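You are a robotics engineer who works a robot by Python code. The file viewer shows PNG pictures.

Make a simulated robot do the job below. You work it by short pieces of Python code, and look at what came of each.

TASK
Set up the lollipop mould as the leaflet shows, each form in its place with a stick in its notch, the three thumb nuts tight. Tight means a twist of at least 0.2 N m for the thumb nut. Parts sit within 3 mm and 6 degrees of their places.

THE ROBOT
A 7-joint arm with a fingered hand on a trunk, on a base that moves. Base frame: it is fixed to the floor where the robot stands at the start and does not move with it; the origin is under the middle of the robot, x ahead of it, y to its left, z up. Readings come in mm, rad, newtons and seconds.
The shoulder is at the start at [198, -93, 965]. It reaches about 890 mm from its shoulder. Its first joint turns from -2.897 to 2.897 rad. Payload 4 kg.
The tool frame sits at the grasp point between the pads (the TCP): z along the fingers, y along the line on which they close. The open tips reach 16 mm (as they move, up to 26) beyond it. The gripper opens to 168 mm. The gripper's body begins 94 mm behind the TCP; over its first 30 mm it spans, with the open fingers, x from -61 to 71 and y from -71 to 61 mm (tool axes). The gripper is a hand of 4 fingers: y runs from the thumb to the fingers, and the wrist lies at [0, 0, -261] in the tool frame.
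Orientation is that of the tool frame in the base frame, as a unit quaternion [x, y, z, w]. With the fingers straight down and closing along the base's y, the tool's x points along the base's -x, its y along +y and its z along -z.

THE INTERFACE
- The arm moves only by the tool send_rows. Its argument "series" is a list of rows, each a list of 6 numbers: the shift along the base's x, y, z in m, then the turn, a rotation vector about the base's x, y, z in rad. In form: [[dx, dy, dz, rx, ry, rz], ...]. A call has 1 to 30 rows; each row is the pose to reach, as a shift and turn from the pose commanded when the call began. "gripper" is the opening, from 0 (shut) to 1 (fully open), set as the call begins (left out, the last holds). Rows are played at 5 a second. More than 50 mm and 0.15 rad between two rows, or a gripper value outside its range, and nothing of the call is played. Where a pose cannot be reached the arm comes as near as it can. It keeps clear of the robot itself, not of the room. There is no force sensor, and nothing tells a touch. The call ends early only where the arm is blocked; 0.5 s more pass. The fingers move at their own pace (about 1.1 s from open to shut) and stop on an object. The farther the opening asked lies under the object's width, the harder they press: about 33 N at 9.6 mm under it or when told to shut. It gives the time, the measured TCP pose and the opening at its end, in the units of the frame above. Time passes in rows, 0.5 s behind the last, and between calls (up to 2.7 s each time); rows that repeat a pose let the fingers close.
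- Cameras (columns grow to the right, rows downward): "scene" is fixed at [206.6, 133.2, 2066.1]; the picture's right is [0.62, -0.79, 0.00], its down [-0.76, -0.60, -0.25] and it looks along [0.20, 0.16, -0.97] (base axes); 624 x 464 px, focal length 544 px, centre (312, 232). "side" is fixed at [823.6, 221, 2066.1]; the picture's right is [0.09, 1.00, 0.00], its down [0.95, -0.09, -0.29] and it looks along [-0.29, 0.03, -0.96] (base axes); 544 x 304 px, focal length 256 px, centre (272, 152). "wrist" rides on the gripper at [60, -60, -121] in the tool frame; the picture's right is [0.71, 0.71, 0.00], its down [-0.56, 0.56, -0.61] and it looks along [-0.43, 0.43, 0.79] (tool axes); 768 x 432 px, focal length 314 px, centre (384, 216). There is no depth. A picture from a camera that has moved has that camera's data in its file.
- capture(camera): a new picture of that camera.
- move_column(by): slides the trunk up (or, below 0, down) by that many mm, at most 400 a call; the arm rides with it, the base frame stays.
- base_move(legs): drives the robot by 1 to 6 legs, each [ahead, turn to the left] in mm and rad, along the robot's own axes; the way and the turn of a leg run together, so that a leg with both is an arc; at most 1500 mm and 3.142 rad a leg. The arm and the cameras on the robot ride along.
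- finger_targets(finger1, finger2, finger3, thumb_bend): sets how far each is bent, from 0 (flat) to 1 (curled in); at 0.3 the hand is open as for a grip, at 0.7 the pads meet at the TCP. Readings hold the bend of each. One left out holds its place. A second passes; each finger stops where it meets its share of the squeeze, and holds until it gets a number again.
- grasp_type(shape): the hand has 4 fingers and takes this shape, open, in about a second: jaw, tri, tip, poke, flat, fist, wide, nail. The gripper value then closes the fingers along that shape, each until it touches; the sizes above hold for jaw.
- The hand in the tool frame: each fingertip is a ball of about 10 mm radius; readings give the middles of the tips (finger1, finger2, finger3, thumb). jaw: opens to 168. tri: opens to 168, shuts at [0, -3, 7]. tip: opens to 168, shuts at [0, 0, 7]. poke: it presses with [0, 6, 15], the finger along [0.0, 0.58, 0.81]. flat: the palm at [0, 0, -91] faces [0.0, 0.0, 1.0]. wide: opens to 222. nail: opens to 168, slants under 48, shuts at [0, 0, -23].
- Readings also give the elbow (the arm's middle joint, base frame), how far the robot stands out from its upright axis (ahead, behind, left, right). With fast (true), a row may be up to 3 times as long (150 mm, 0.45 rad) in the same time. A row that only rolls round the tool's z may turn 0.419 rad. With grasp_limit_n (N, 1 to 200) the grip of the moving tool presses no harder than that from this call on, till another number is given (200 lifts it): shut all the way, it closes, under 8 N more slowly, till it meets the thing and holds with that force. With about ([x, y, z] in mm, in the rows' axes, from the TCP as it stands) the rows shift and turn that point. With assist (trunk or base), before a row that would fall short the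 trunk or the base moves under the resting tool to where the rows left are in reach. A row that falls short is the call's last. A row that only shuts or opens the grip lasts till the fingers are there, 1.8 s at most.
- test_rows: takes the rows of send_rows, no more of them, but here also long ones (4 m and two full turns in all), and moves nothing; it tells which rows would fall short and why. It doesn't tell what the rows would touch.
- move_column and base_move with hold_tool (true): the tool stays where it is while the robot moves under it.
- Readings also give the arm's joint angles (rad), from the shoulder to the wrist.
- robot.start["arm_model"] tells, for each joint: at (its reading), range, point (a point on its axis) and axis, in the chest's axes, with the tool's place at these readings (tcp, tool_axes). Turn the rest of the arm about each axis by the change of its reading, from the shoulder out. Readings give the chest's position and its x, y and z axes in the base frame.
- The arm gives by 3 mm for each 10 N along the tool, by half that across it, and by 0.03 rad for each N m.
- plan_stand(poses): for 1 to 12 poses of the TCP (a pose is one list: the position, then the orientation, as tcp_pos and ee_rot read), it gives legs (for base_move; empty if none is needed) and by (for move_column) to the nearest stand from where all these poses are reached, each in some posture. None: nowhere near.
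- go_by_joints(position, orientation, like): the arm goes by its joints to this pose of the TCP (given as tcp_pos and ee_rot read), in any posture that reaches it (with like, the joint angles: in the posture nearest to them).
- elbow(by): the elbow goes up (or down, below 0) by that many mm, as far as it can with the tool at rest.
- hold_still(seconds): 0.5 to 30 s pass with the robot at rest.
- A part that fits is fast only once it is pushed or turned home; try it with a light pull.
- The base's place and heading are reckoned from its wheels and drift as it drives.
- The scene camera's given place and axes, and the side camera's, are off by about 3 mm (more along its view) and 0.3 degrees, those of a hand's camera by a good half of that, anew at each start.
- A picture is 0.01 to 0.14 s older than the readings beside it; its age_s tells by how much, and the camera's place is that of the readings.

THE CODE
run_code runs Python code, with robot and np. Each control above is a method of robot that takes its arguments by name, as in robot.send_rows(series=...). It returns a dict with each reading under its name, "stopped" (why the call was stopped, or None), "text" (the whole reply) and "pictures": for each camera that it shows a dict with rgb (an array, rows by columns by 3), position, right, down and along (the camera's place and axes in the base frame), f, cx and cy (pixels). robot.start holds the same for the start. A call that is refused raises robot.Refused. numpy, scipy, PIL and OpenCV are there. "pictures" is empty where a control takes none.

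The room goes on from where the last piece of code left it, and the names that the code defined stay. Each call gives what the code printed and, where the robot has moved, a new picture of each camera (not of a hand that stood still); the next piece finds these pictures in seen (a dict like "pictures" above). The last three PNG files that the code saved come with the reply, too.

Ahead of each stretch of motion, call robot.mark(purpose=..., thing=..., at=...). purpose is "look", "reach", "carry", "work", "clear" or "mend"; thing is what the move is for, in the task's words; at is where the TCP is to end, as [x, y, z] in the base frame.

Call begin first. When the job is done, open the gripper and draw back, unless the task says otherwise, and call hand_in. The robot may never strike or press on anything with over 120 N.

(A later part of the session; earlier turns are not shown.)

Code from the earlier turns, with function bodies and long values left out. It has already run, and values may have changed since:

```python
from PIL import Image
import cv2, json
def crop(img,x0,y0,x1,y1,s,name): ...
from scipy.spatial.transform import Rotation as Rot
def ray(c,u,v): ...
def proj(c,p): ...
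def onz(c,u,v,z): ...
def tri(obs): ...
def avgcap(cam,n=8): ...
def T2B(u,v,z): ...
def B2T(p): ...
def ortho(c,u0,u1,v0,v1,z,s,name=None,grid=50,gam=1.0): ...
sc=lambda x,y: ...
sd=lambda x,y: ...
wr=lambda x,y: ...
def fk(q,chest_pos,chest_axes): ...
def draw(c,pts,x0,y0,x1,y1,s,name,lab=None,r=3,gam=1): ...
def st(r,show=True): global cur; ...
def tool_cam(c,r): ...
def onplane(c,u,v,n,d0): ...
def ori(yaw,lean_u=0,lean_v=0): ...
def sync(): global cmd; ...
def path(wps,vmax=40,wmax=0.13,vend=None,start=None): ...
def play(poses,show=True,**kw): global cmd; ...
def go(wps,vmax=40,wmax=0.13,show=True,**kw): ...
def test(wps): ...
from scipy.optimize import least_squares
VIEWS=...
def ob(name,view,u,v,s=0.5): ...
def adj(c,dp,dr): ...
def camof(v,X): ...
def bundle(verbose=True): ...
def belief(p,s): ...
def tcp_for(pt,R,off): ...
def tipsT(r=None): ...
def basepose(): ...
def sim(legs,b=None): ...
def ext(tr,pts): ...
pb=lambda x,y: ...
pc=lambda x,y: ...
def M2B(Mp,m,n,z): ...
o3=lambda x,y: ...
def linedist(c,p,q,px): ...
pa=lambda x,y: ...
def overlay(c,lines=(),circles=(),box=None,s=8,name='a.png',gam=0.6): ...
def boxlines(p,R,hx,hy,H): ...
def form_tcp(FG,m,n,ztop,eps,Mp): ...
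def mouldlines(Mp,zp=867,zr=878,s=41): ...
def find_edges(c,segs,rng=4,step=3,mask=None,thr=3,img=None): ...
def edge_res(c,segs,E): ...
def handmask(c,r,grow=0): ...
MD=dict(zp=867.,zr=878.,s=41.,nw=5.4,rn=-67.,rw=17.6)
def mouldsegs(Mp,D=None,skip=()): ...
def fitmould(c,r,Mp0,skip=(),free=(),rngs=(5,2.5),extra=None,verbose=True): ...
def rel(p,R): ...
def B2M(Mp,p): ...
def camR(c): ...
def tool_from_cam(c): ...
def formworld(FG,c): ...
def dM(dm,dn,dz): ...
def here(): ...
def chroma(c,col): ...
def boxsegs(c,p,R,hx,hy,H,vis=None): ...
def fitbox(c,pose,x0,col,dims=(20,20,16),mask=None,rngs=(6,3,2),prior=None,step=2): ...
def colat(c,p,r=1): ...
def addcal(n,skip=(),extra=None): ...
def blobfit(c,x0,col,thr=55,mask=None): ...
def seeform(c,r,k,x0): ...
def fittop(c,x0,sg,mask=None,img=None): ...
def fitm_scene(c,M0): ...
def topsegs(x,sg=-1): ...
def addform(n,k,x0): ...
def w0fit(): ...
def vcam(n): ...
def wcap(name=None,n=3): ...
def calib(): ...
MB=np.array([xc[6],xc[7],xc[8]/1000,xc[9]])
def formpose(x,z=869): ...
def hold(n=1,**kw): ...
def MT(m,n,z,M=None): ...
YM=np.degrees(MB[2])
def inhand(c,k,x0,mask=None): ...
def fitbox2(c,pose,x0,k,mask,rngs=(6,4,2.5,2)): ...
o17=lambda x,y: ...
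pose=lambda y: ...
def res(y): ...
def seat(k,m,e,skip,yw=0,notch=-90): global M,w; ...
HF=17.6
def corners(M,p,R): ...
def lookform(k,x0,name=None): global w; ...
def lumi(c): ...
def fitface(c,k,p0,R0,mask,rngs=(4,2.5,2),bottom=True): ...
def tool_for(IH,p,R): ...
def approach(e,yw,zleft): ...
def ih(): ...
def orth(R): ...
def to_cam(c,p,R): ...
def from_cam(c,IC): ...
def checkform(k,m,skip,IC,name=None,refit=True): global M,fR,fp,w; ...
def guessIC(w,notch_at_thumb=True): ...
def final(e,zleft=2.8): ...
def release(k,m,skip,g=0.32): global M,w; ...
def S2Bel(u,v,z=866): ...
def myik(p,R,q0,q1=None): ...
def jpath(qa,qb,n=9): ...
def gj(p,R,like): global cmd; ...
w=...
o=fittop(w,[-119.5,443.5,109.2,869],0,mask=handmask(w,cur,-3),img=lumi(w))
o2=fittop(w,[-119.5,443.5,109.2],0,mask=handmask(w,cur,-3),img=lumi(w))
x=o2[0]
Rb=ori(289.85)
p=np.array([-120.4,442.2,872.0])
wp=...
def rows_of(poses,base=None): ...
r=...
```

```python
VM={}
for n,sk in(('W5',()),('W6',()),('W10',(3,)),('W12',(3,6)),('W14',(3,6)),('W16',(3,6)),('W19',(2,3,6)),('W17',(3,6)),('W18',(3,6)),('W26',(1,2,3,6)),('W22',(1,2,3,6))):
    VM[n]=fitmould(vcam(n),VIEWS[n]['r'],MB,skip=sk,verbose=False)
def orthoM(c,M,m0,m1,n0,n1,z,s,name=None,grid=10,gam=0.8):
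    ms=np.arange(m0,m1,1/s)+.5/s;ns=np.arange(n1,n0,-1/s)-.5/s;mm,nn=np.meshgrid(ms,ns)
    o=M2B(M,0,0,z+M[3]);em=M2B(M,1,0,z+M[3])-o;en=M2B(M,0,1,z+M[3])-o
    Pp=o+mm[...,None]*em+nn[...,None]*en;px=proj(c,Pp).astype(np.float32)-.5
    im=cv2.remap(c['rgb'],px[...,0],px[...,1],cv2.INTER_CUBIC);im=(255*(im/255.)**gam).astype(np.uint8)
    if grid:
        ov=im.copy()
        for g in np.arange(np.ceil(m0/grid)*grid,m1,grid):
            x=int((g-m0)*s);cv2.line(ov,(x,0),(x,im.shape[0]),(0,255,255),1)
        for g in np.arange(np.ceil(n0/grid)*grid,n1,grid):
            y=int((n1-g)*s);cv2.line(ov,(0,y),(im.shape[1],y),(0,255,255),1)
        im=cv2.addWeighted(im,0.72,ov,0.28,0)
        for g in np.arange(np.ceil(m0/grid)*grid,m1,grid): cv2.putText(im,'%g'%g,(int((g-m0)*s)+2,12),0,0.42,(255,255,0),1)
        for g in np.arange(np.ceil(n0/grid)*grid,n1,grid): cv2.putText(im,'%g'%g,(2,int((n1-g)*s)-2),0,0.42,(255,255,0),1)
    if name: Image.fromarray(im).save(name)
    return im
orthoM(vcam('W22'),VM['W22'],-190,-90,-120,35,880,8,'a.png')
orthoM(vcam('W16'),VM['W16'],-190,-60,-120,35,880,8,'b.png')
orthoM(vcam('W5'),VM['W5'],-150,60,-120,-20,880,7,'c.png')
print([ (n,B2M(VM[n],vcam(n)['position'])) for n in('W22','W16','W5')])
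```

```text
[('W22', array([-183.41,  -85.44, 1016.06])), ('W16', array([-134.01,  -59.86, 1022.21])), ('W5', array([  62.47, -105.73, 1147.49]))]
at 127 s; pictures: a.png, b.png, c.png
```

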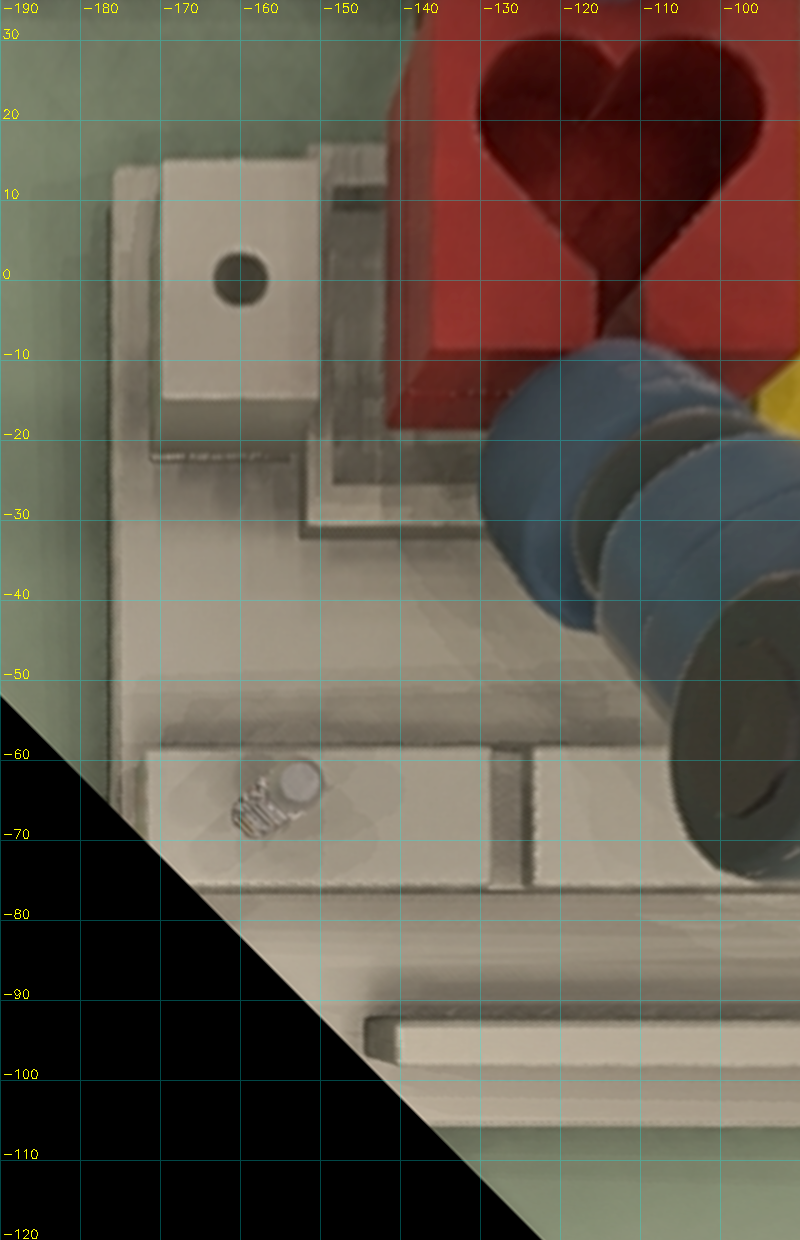

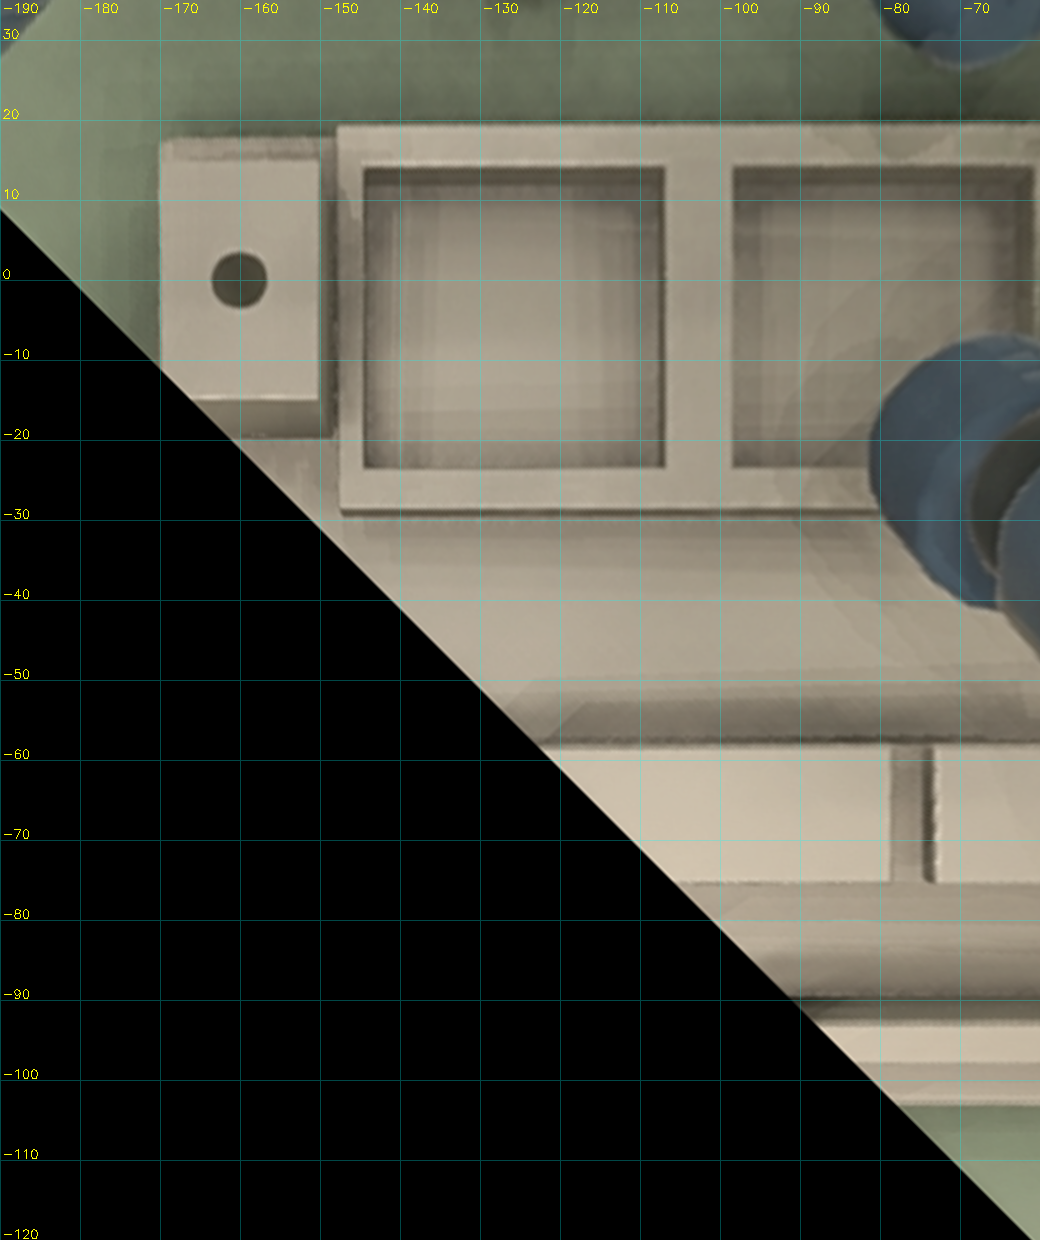

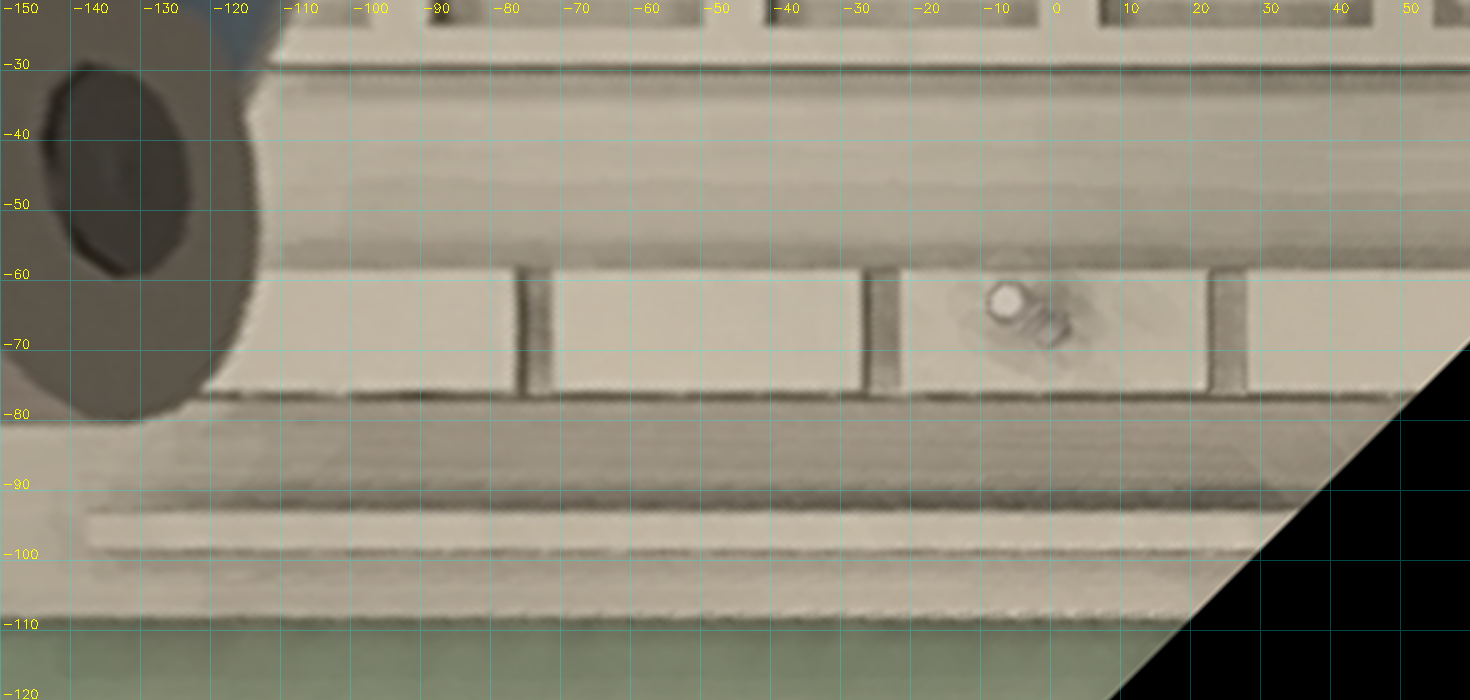

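```python
MD.update(nf=-26.,nb=26.,s0=-92.6,s1=-98.,zs=878.,zt=880.,pw=15.,p0=150.2,p1=169.8)
_ms=mouldsegs
def mouldsegs(Mp,D=None,skip=()):
    D=D or MD;S=_ms(Mp,D,skip);Q=lambda m,n,z:M2B(Mp,m,n,z+(Mp[3] if len(Mp)>3 else 0))
    if 'sticks' in skip: pass
    for i in range(6):
        a=-148+50*i;b=a+46
        S.append((Q(a,D['nf'],D['zp']),Q(b,D['nf'],D['zp']),Q(a,0,D['zp']),-1))
        a=max(a,-138);b=min(b,138)
        S.append((Q(a,D['s0'],D['zs']),Q(b,D['s0'],D['zs']),Q(a,-95,D['zs']),-1))
        S.append((Q(a,D['s1'],D['zs']),Q(b,D['s1'],D['zs']),Q(a,-95,D['zs']),-1))
    for s in(-1,1):
        cs=[Q(s*m,n*D['pw'],D['zt']) for m,n in[(D['p0'],1),(D['p0'],-1),(D['p1'],-1),(D['p1'],1),(D['p0'],1)]]
        S+=[(cs[j],cs[j+1],Q(s*160,0,D['zt']),-1) for j in range(4)]
    return S
SK={'W5':(),'W6':(),'W10':(3,),'W12':(3,6),'W14':(3,6),'W16':(3,6),'W19':(2,3,6),'W17':(3,6),'W18':(3,6),'W26':(1,2,3,6),'W22':(1,2,3,6)}
free=['nf','s0','s1','zs','zt','pw','p0','p1','zr','rn','rw','nw']
EE={n:find_edges(vcam(n),mouldsegs(VM[n],None,SK[n]),2.5,mask=handmask(vcam(n),VIEWS[n]['r'])) for n in SK};CC={n:vcam(n) for n in SK}
def res(x):
    D={**MD,**dict(zip(free,x))};r=[]
    for i,n in enumerate(SK):
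        e=x[len(free)+7*i:len(free)+7*i+7];c=adj(CC[n],np.zeros(3),e[4:]/1000)
        r+=[edge_res(c,mouldsegs(VM[n]+e[:4]*[1,1,.001,1],D,SK[n]),EE[n]),e[4:]*0.3]
    return np.concatenate(r)
so=least_squares(res,np.r_[[MD[k] for k in free],np.zeros(7*len(SK))],loss='cauchy',f_scale=0.3);print(dict(zip(free,so.x.round(2))),np.median(np.abs(so.fun)))
MD.update(dict(zip(free,so.x)))
w=wcap('W31');fp,fR=fitface(w,'blue',*from_cam(w,guessIC(w)),handmask(w,cur,-3),rngs=(6,4,2,1.5));IC=to_cam(w,fp,fR)
e,yw=checkform('blue',75,(1,2,3,4,5,6),IC,'W31')
```

```text
{'nf': np.float64(-25.9), 's0': np.float64(-93.08), 's1': np.float64(-98.51), 'zs': np.float64(877.48), 'zt': np.float64(880.19), 'pw': np.float64(14.93), 'p0': np.float64(150.12), 'p1': np.float64(169.96), 'zr': np.float64(877.52), 'rn': np.float64(-66.86), 'rw': np.float64(17.46), 'nw': np.float64(5.55)} 0.11540565134614855
face [ 7 36 15 37] 0.11
mould [544.3  485.62] deg -1.40 dz -0.32 {} n 275 med 0.18
rigid [-0.01 -0.42 20.97]
face [ 7 36 15 37] 0.1
[[-20.55 -19.82  20.88]
 [ 19.37 -20.91  23.08]
 [ 20.58  19.01  21.01]
 [-19.35  20.1   18.81]]
error [ 0.01 -0.41 20.95] yaw -1.56
at 127 s; pictures: a.png
```

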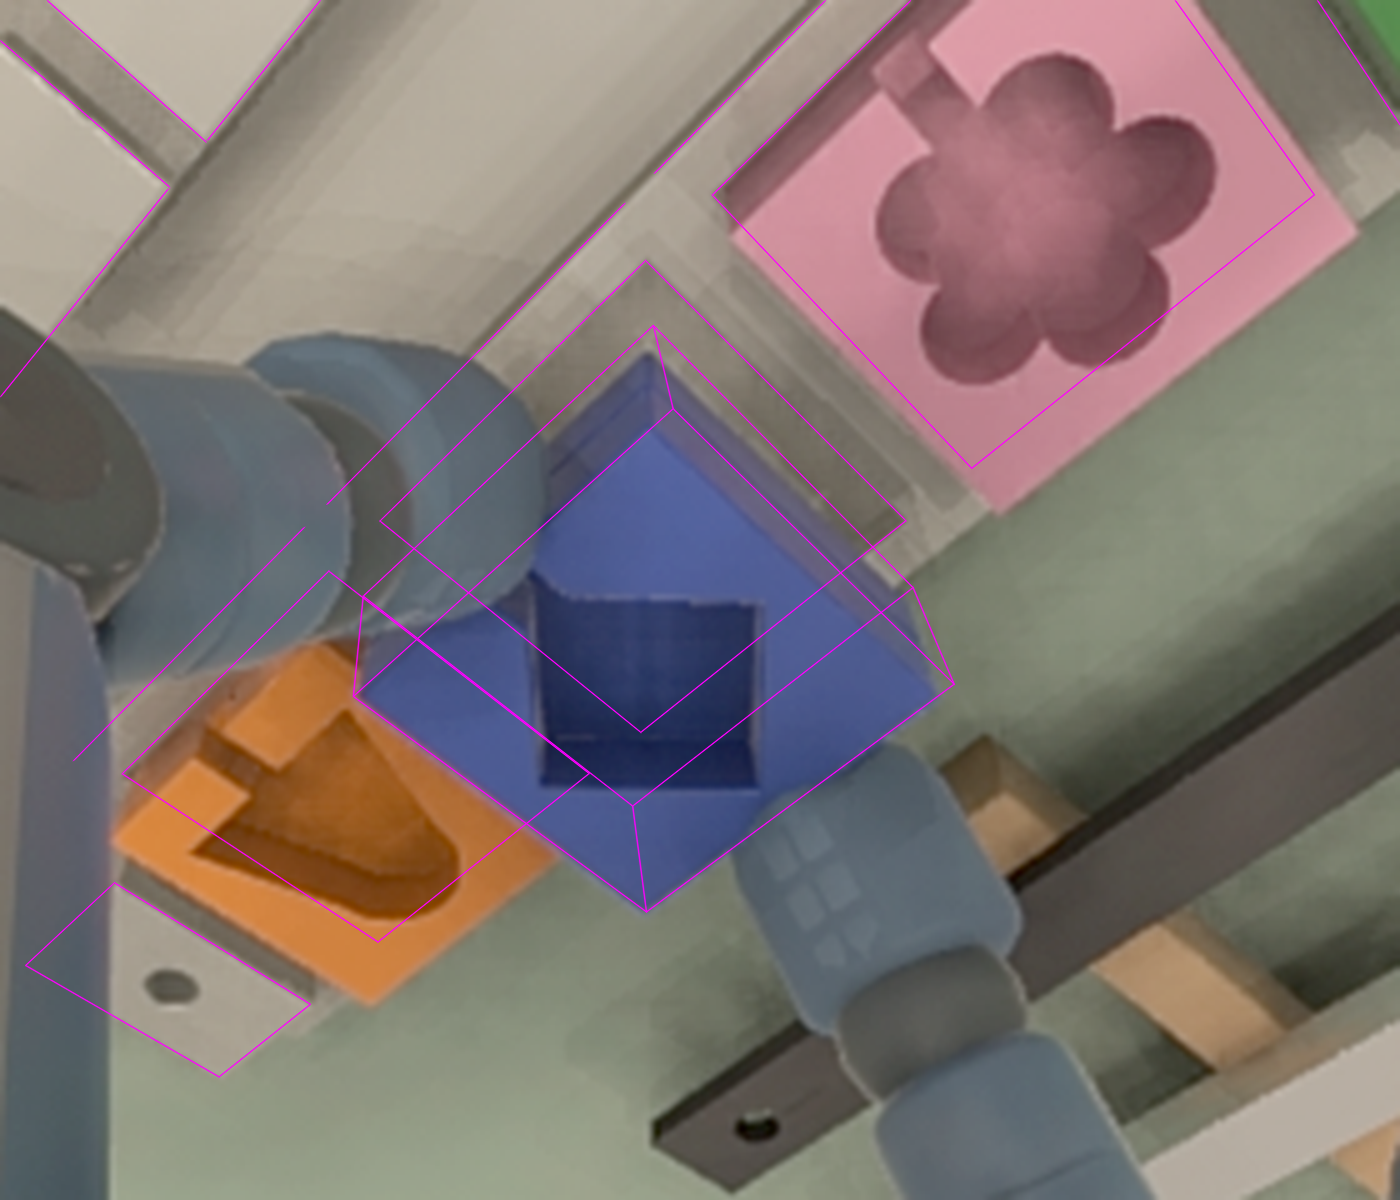

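```python
w=wcap();M=fitmould(w,cur,MB,skip=(1,2,3,4,5,6))
IC0=guessIC(w);p0,R0=from_cam(w,IC0)
px=np.array([(650,432),(940,697),(647,912),(357,695)])/5+[260,60]
cs=lambda p,R:[p+R@[20*a,20*b,0] for a,b in [(1,1),(1,-1),(-1,-1),(-1,1)]]
print([((proj(w,c)-[260,60])*5).round() for c in cs(p0,R0)])
print('HF',HF)
overlay(w,boxlines(p0,R0,20,20,HF),[],(260,60,540,300),5)
```

```text
mould [544.29 485.62] deg -1.40 dz -0.31 {} n 275 med 0.18
[array([647., 423.]), array([352., 694.]), array([641., 910.]), array([935., 694.])]
HF 17.6
at 127 s; pictures: a.png
```

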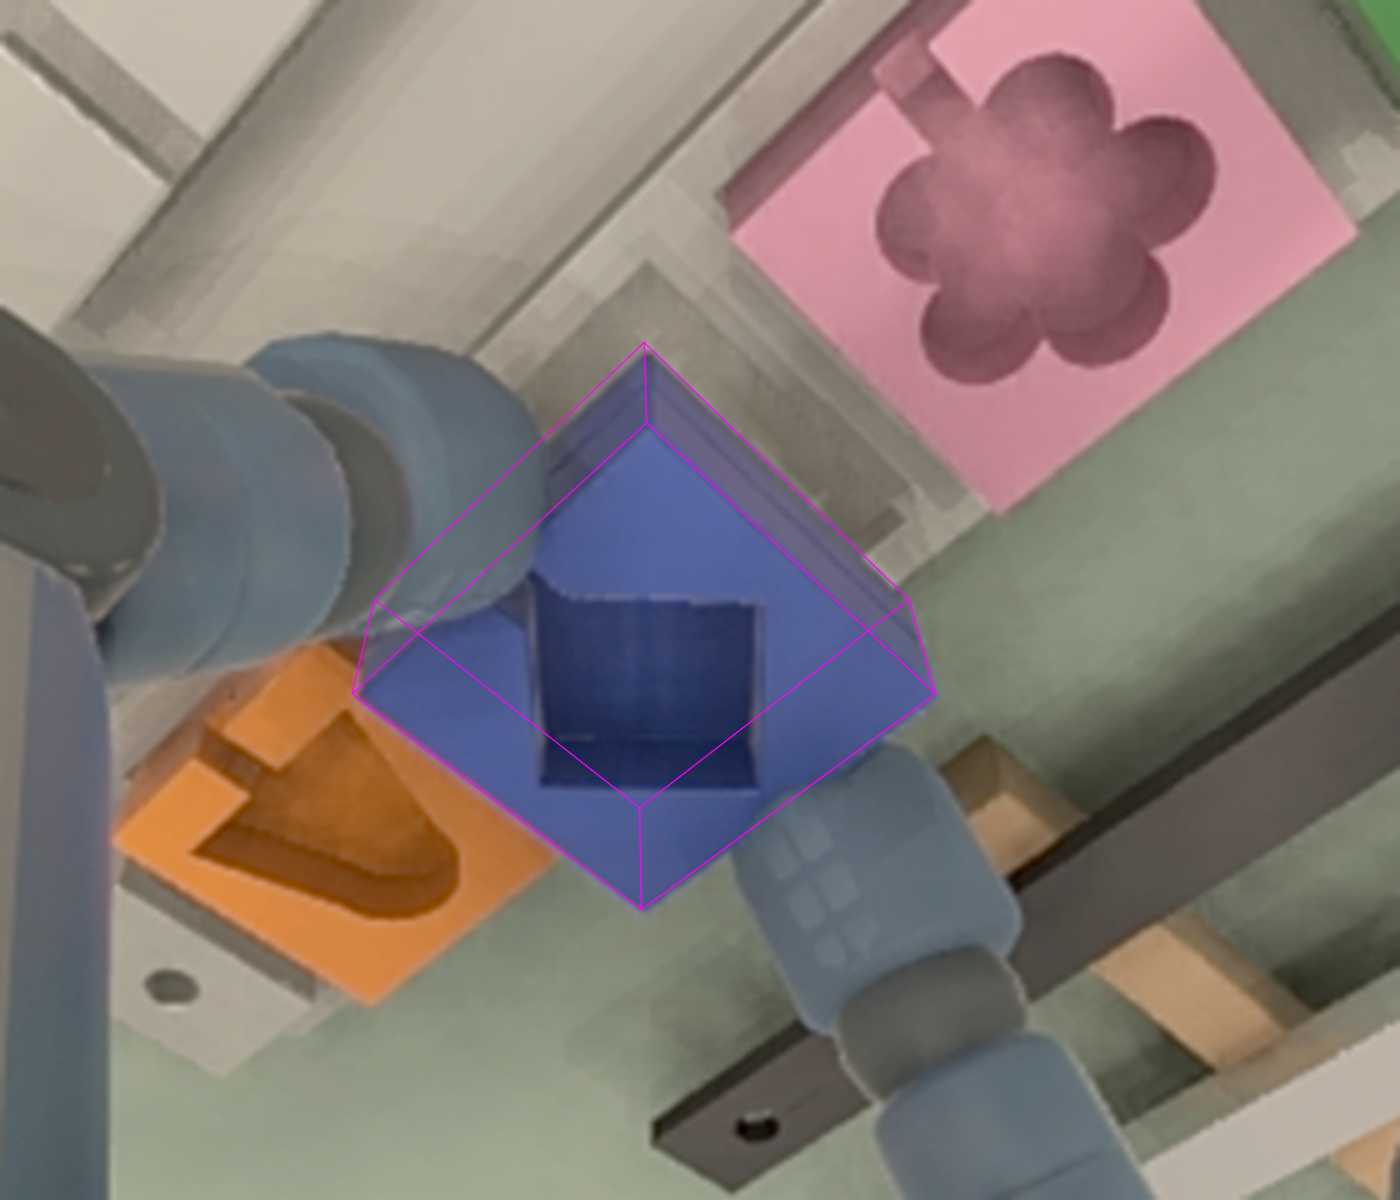

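```python
def fitface2(c,p0,R0,mask,img,rngs=(1.8,1.3,1.0),thr=2.0):
    pose=lambda y:(p0+y[:3],Rot.from_rotvec(y[3:]/100).as_matrix()@R0)
    def segs(y):
        p,R=pose(y);cs=[p+R@[20*a,20*b,0] for a,b in [(1,1),(1,-1),(-1,-1),(-1,1),(1,1)]];return [(cs[j],cs[j+1],p,0) for j in range(4)]
    x=np.zeros(6)
    for rg in rngs:
        E=find_edges(c,segs(x),rg,2,mask,img=img,thr=thr);so=least_squares(lambda y:np.r_[edge_res(c,segs(y),E),y[3:]*0.02],x,loss='cauchy',f_scale=0.3);x=so.x
    print('face',np.bincount([e[0] for e in E]),np.median(np.abs(so.fun)).round(2),x);return pose(x)
order=[0,3,2,1]
pose=lambda y:(p0+y[:3],Rot.from_rotvec(y[3:]/100).as_matrix()@R0)
so=least_squares(lambda y:np.r_[np.ravel([proj(w,c)-px[o] for c,o in zip(cs(*pose(y)),order)]),y[3:]*0.05],np.zeros(6));print(so.x,so.fun)
p1,R1=pose(so.x)
rgb=w['rgb'].astype(float)
img=np.repeat((rgb[...,2]-0.5*rgb[...,0])[...,None],3,2) if lumi(w).ndim==3 else rgb[...,2]-0.5*rgb[...,0]
fp,fR=fitface2(w,p1,R1,handmask(w,cur,-3),img)
c=corners(M,fp,fR)-[75,0,862.4];print(c)
yw=np.degrees(np.arctan2(*((c[1]-c[0]+c[2]-c[3])[1::-1])));e=c.mean(0);print(e,yw)
overlay(w,boxlines(fp,fR,20,20,HF),[],(260,60,540,300),5)
```

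```text
[ 0.49  0.46 -0.06  1.21  1.48  0.56] [-0.03 -0.41  0.16  0.4  -0.08 -0.33 -0.05  0.36  0.06  0.07  0.03]
face [ 5 36 13 39] 0.05 [-0.38 -0.11  0.88 -1.62 -3.   -0.58]
[[-17.5  -17.47  16.98]
 [ 22.5  -17.5   17.79]
 [ 22.51  22.5   18.34]
 [-17.49  22.52  17.53]]
[ 2.5   2.51 17.66] -0.030053520371427334
at 127 s; pictures: a.png
```

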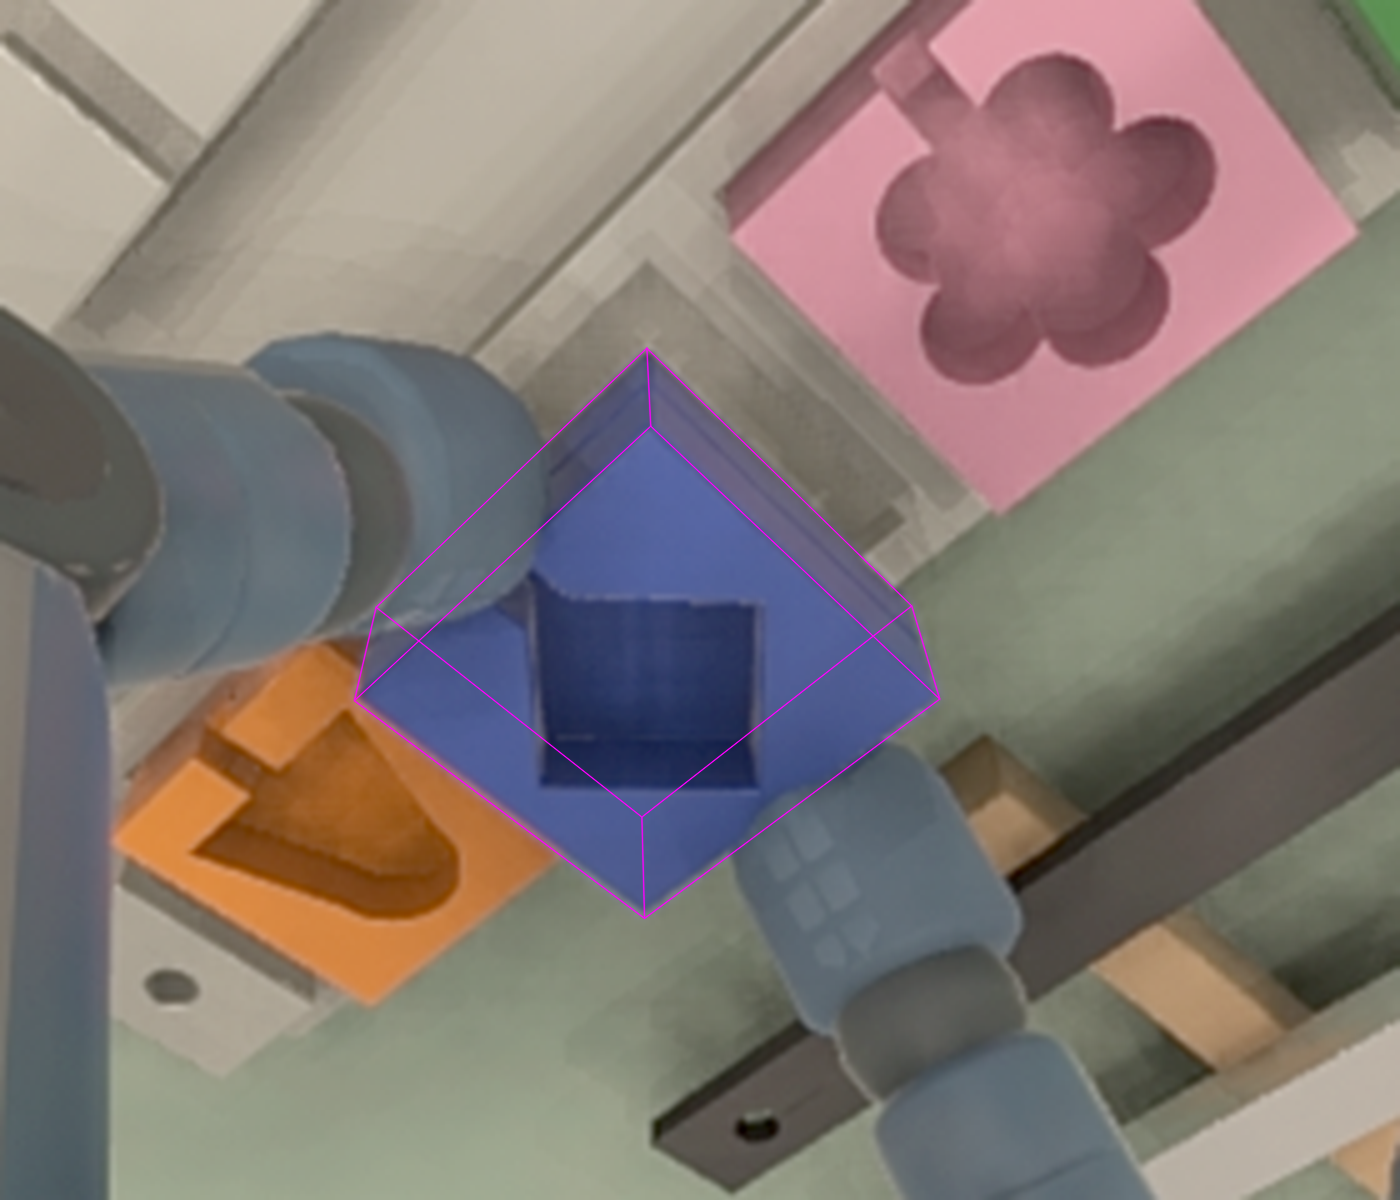

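```python
fp,fR=fitface2(w,p1,R1,handmask(w,cur,-3),lumi(w),rngs=(1.5,1.25,1.25),thr=1.5)
c=corners(M,fp,fR)-[75,0,862.4];print(c)
yw=np.degrees(np.arctan2(*((c[1]-c[0]+c[2]-c[3])[1::-1])));e=c.mean(0);print(e,yw)
overlay(w,boxlines(fp,fR,20,20,HF),[],(320,115,460,255),9)
print(B2M(M,cmd[0]),B2M(M,np.array(cur['tcp_pos'])),tipsT())
```

```text
face [ 5 35 14 37] 0.05 [-0.35  0.12  0.2  -3.02 -2.12 -1.15]
[[-17.7  -17.46  16.57]
 [ 22.29 -17.7   17.48]
 [ 22.53  22.3   17.39]
 [-17.46  22.54  16.48]]
[ 2.41  2.42 16.98] -0.34799466915974797
[ 74.53   2.01 901.31] [ 75.38   2.77 901.71] [[494.51 489.54 915.61]
 [620.65 514.57 895.44]
 [744.33 483.13 915.39]
 [619.55 460.58 894.77]]
at 127 s; pictures: a.png
```

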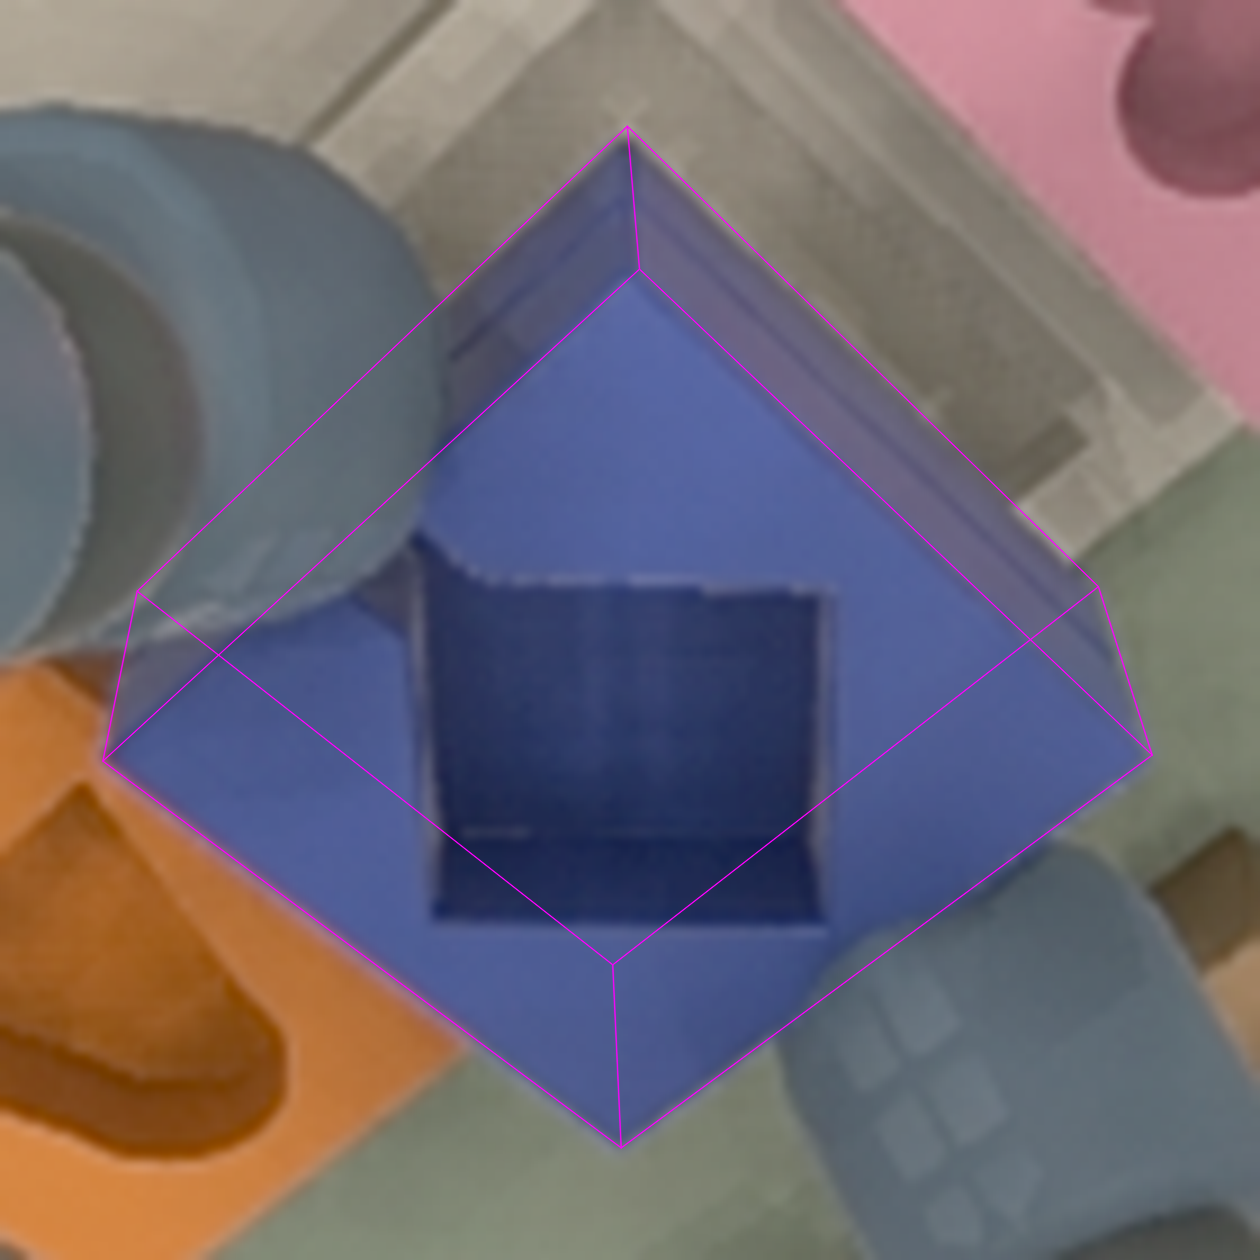

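```python
IC=to_cam(w,fp,fR)
robot.mark(purpose='carry',thing='blue form',at=T2B(*(here()+dM(-2.6,-2.6,-15))).round().tolist())
approach(e+[0.3,0.2,0],-0.25,8)
e,yw=checkform('blue',75,(1,2,3,4,5,6),IC,refit=False)
fp,fR=fitface2(w,fp,fR,handmask(w,cur,-3),lumi(w),rngs=(1.25,1.25),thr=1.5)
c=corners(M,fp,fR)-[75,0,862.4];print(c,c.mean(0))
```

```text
t 128.4 stop None | tcpT [617.49 484.06 891.8 ] z [ 0.  0. -1.] y [0.02 1.   0.  ] gap 114.4
  q [ 0.42  0.21  0.4   1.96  0.    0.78 -0.98] bend [0.04, 0.62, 0.03, 0.61] tips [[125.2, 0.3, -14.5], [-0.3, 28.0, 6.1], [-124.7, -0.6, -13.7], [-0.4, -26.0, 6.5]] trunk [-588.0, 2.0] base [204.5, -23.0, 0.513]
mould [543.52 486.15] deg -1.24 dz 0.46 {} n 291 med 0.16
rigid [-0.82 -0.68  8.45]
[[-20.82 -20.67   8.19]
 [ 19.17 -20.69   9.02]
 [ 19.19  19.31   8.71]
 [-20.8   19.33   7.88]]
error [-0.82 -0.68  8.45] yaw -0.02
face [ 8 13  9 15] 0.07 [ 3.42  0.2  -5.27  6.37 -6.26 -0.1 ]
[[-18.29 -16.58   1.09]
 [ 21.7  -16.72   2.13]
 [ 21.75  23.15   5.38]
 [-18.23  23.28   4.34]] [1.73 3.28 3.23]
at 128 s; pictures: scene, wrist, side, a.png
```

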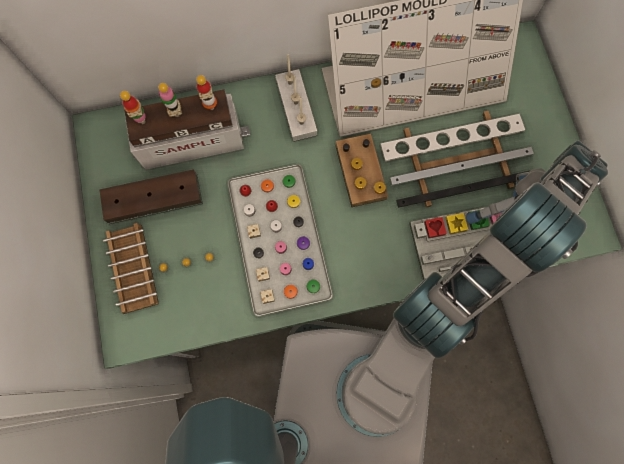

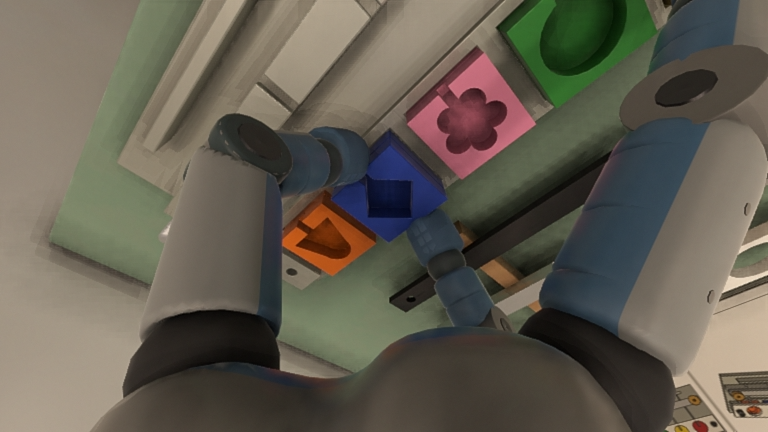

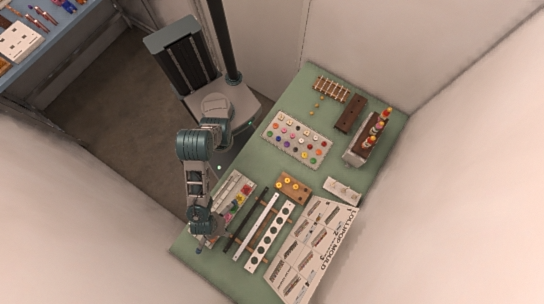

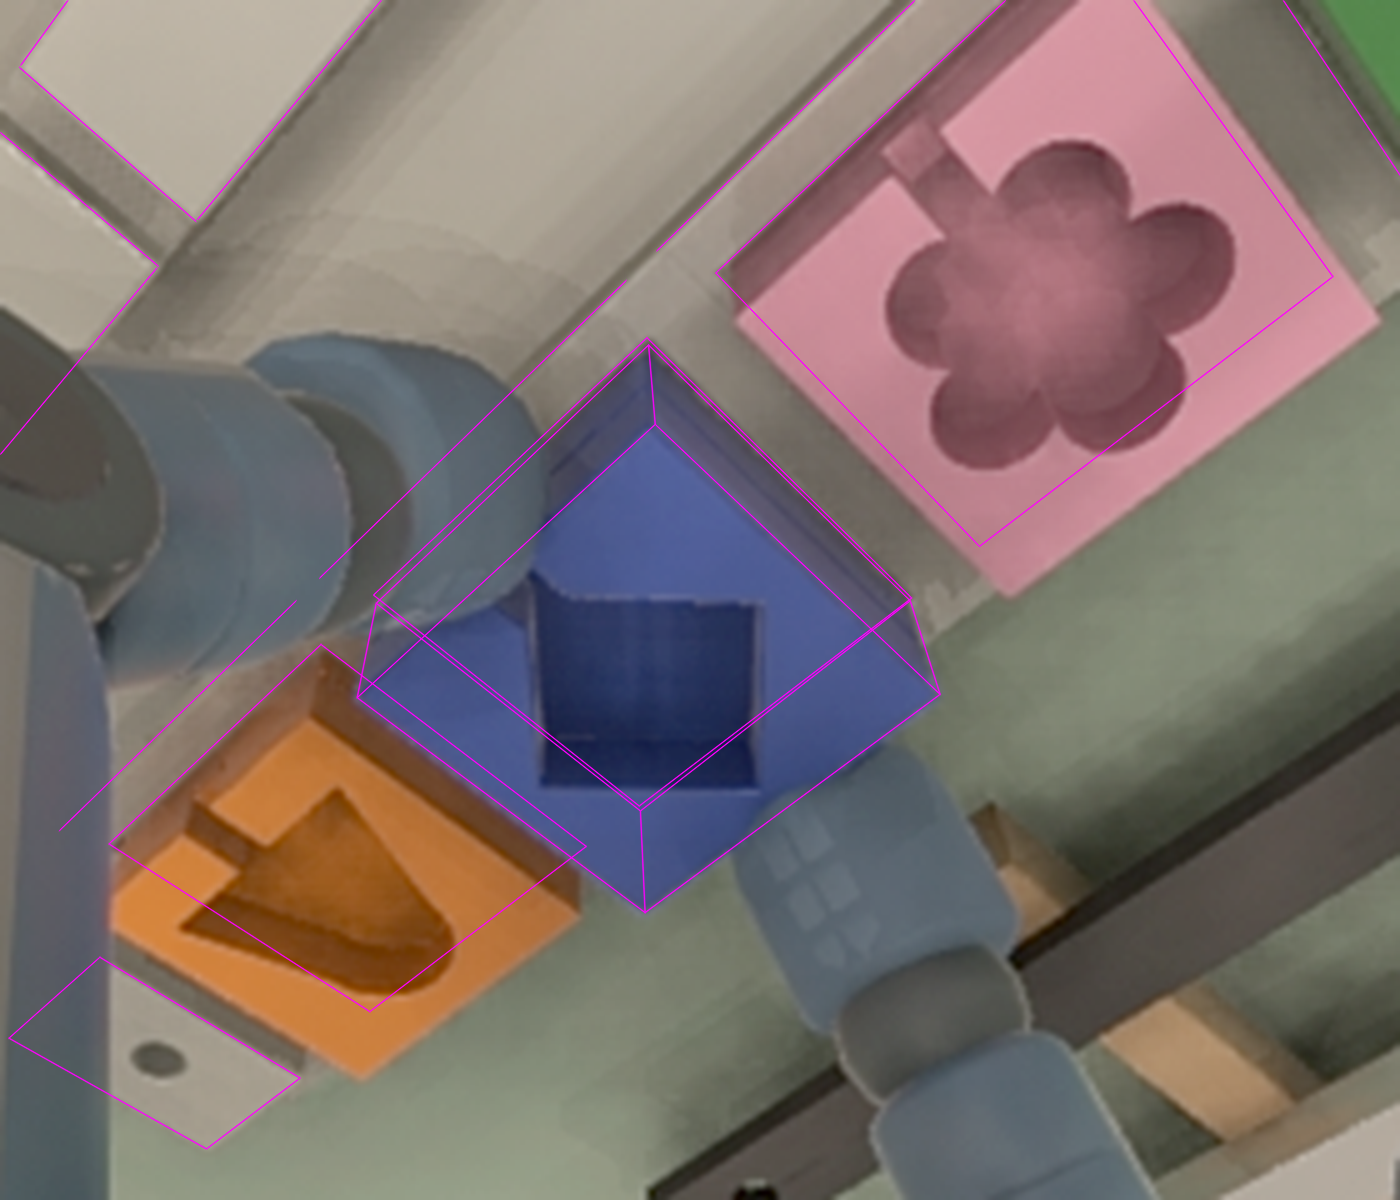

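```python
final(np.array([-0.45,-0.4,8.45]),2.8)
e,yw=checkform('blue',75,(1,2,3,4,5,6),IC,refit=False)
```

```text
t 129.2 stop None | tcpT [617.21 483.3  886.1 ] z [ 0.  0. -1.] y [0.02 1.   0.  ] gap 114.4
  q [ 0.42  0.21  0.41  1.96  0.    0.77 -0.98] bend [0.04, 0.62, 0.03, 0.61] tips [[125.2, 0.3, -14.5], [-0.6, 28.0, 5.8], [-124.7, -0.6, -13.7], [-0.4, -26.0, 6.5]] trunk [-588.0, 2.0] base [204.5, -23.0, 0.513]
mould [543.31 488.24] deg -1.31 dz 0.91 {} n 290 med 0.15
rigid [-0.87 -0.3   4.21]
[[-20.87 -20.29   3.89]
 [ 19.12 -20.3    4.73]
 [ 19.13  19.7    4.54]
 [-20.86  19.7    3.69]]
error [-0.87 -0.3   4.21] yaw -0.01
at 129 s; pictures: scene, wrist, side, a.png
```

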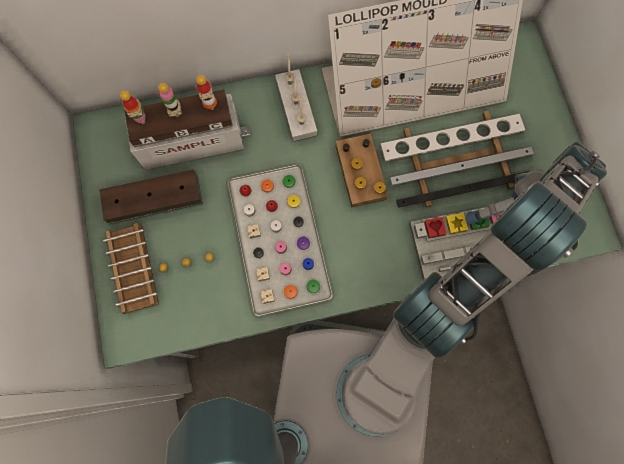

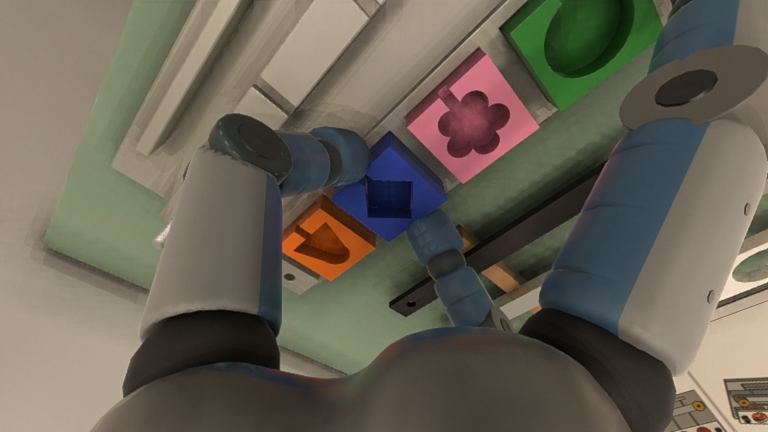

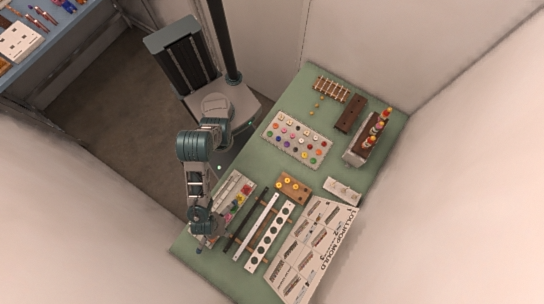

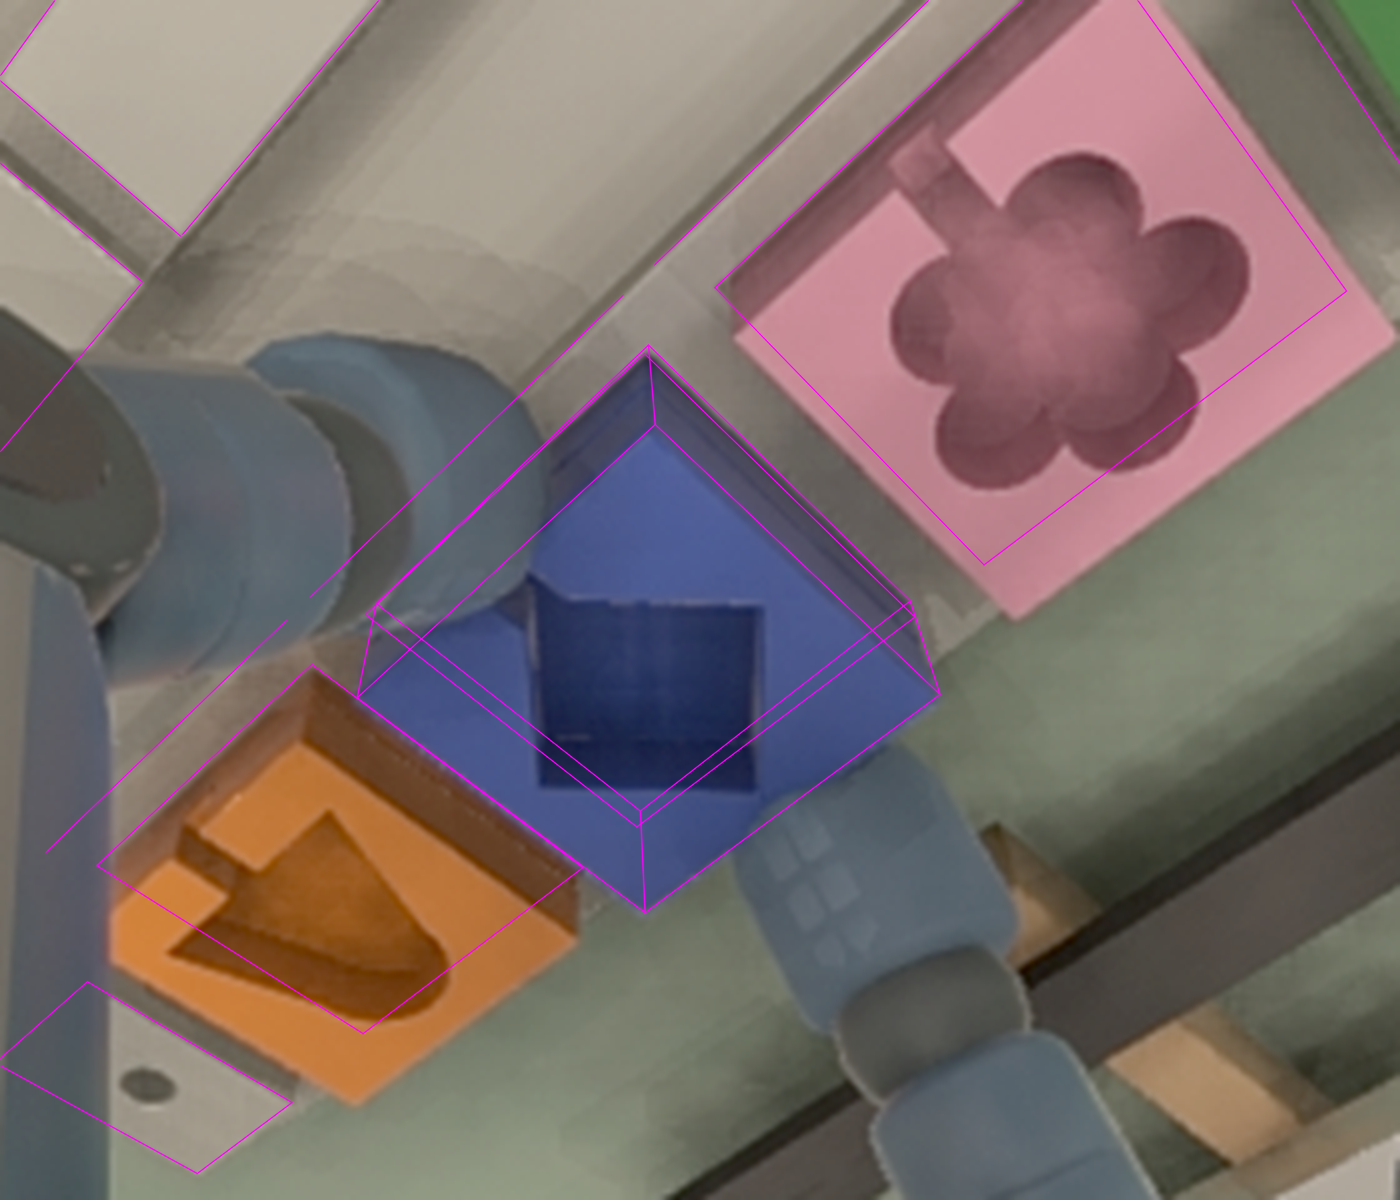

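```python
im=(255*(w['rgb']/255.)**0.55).astype(np.uint8)
crop(im,350,115,460,225,11,'a.png')
print(B2M(M,cmd[0]),B2M(M,np.array(cur['tcp_pos'])))
```

```text
[ 73.32  -2.94 885.46] [ 74.    -3.25 885.19]
at 129 s; pictures: a.png
```

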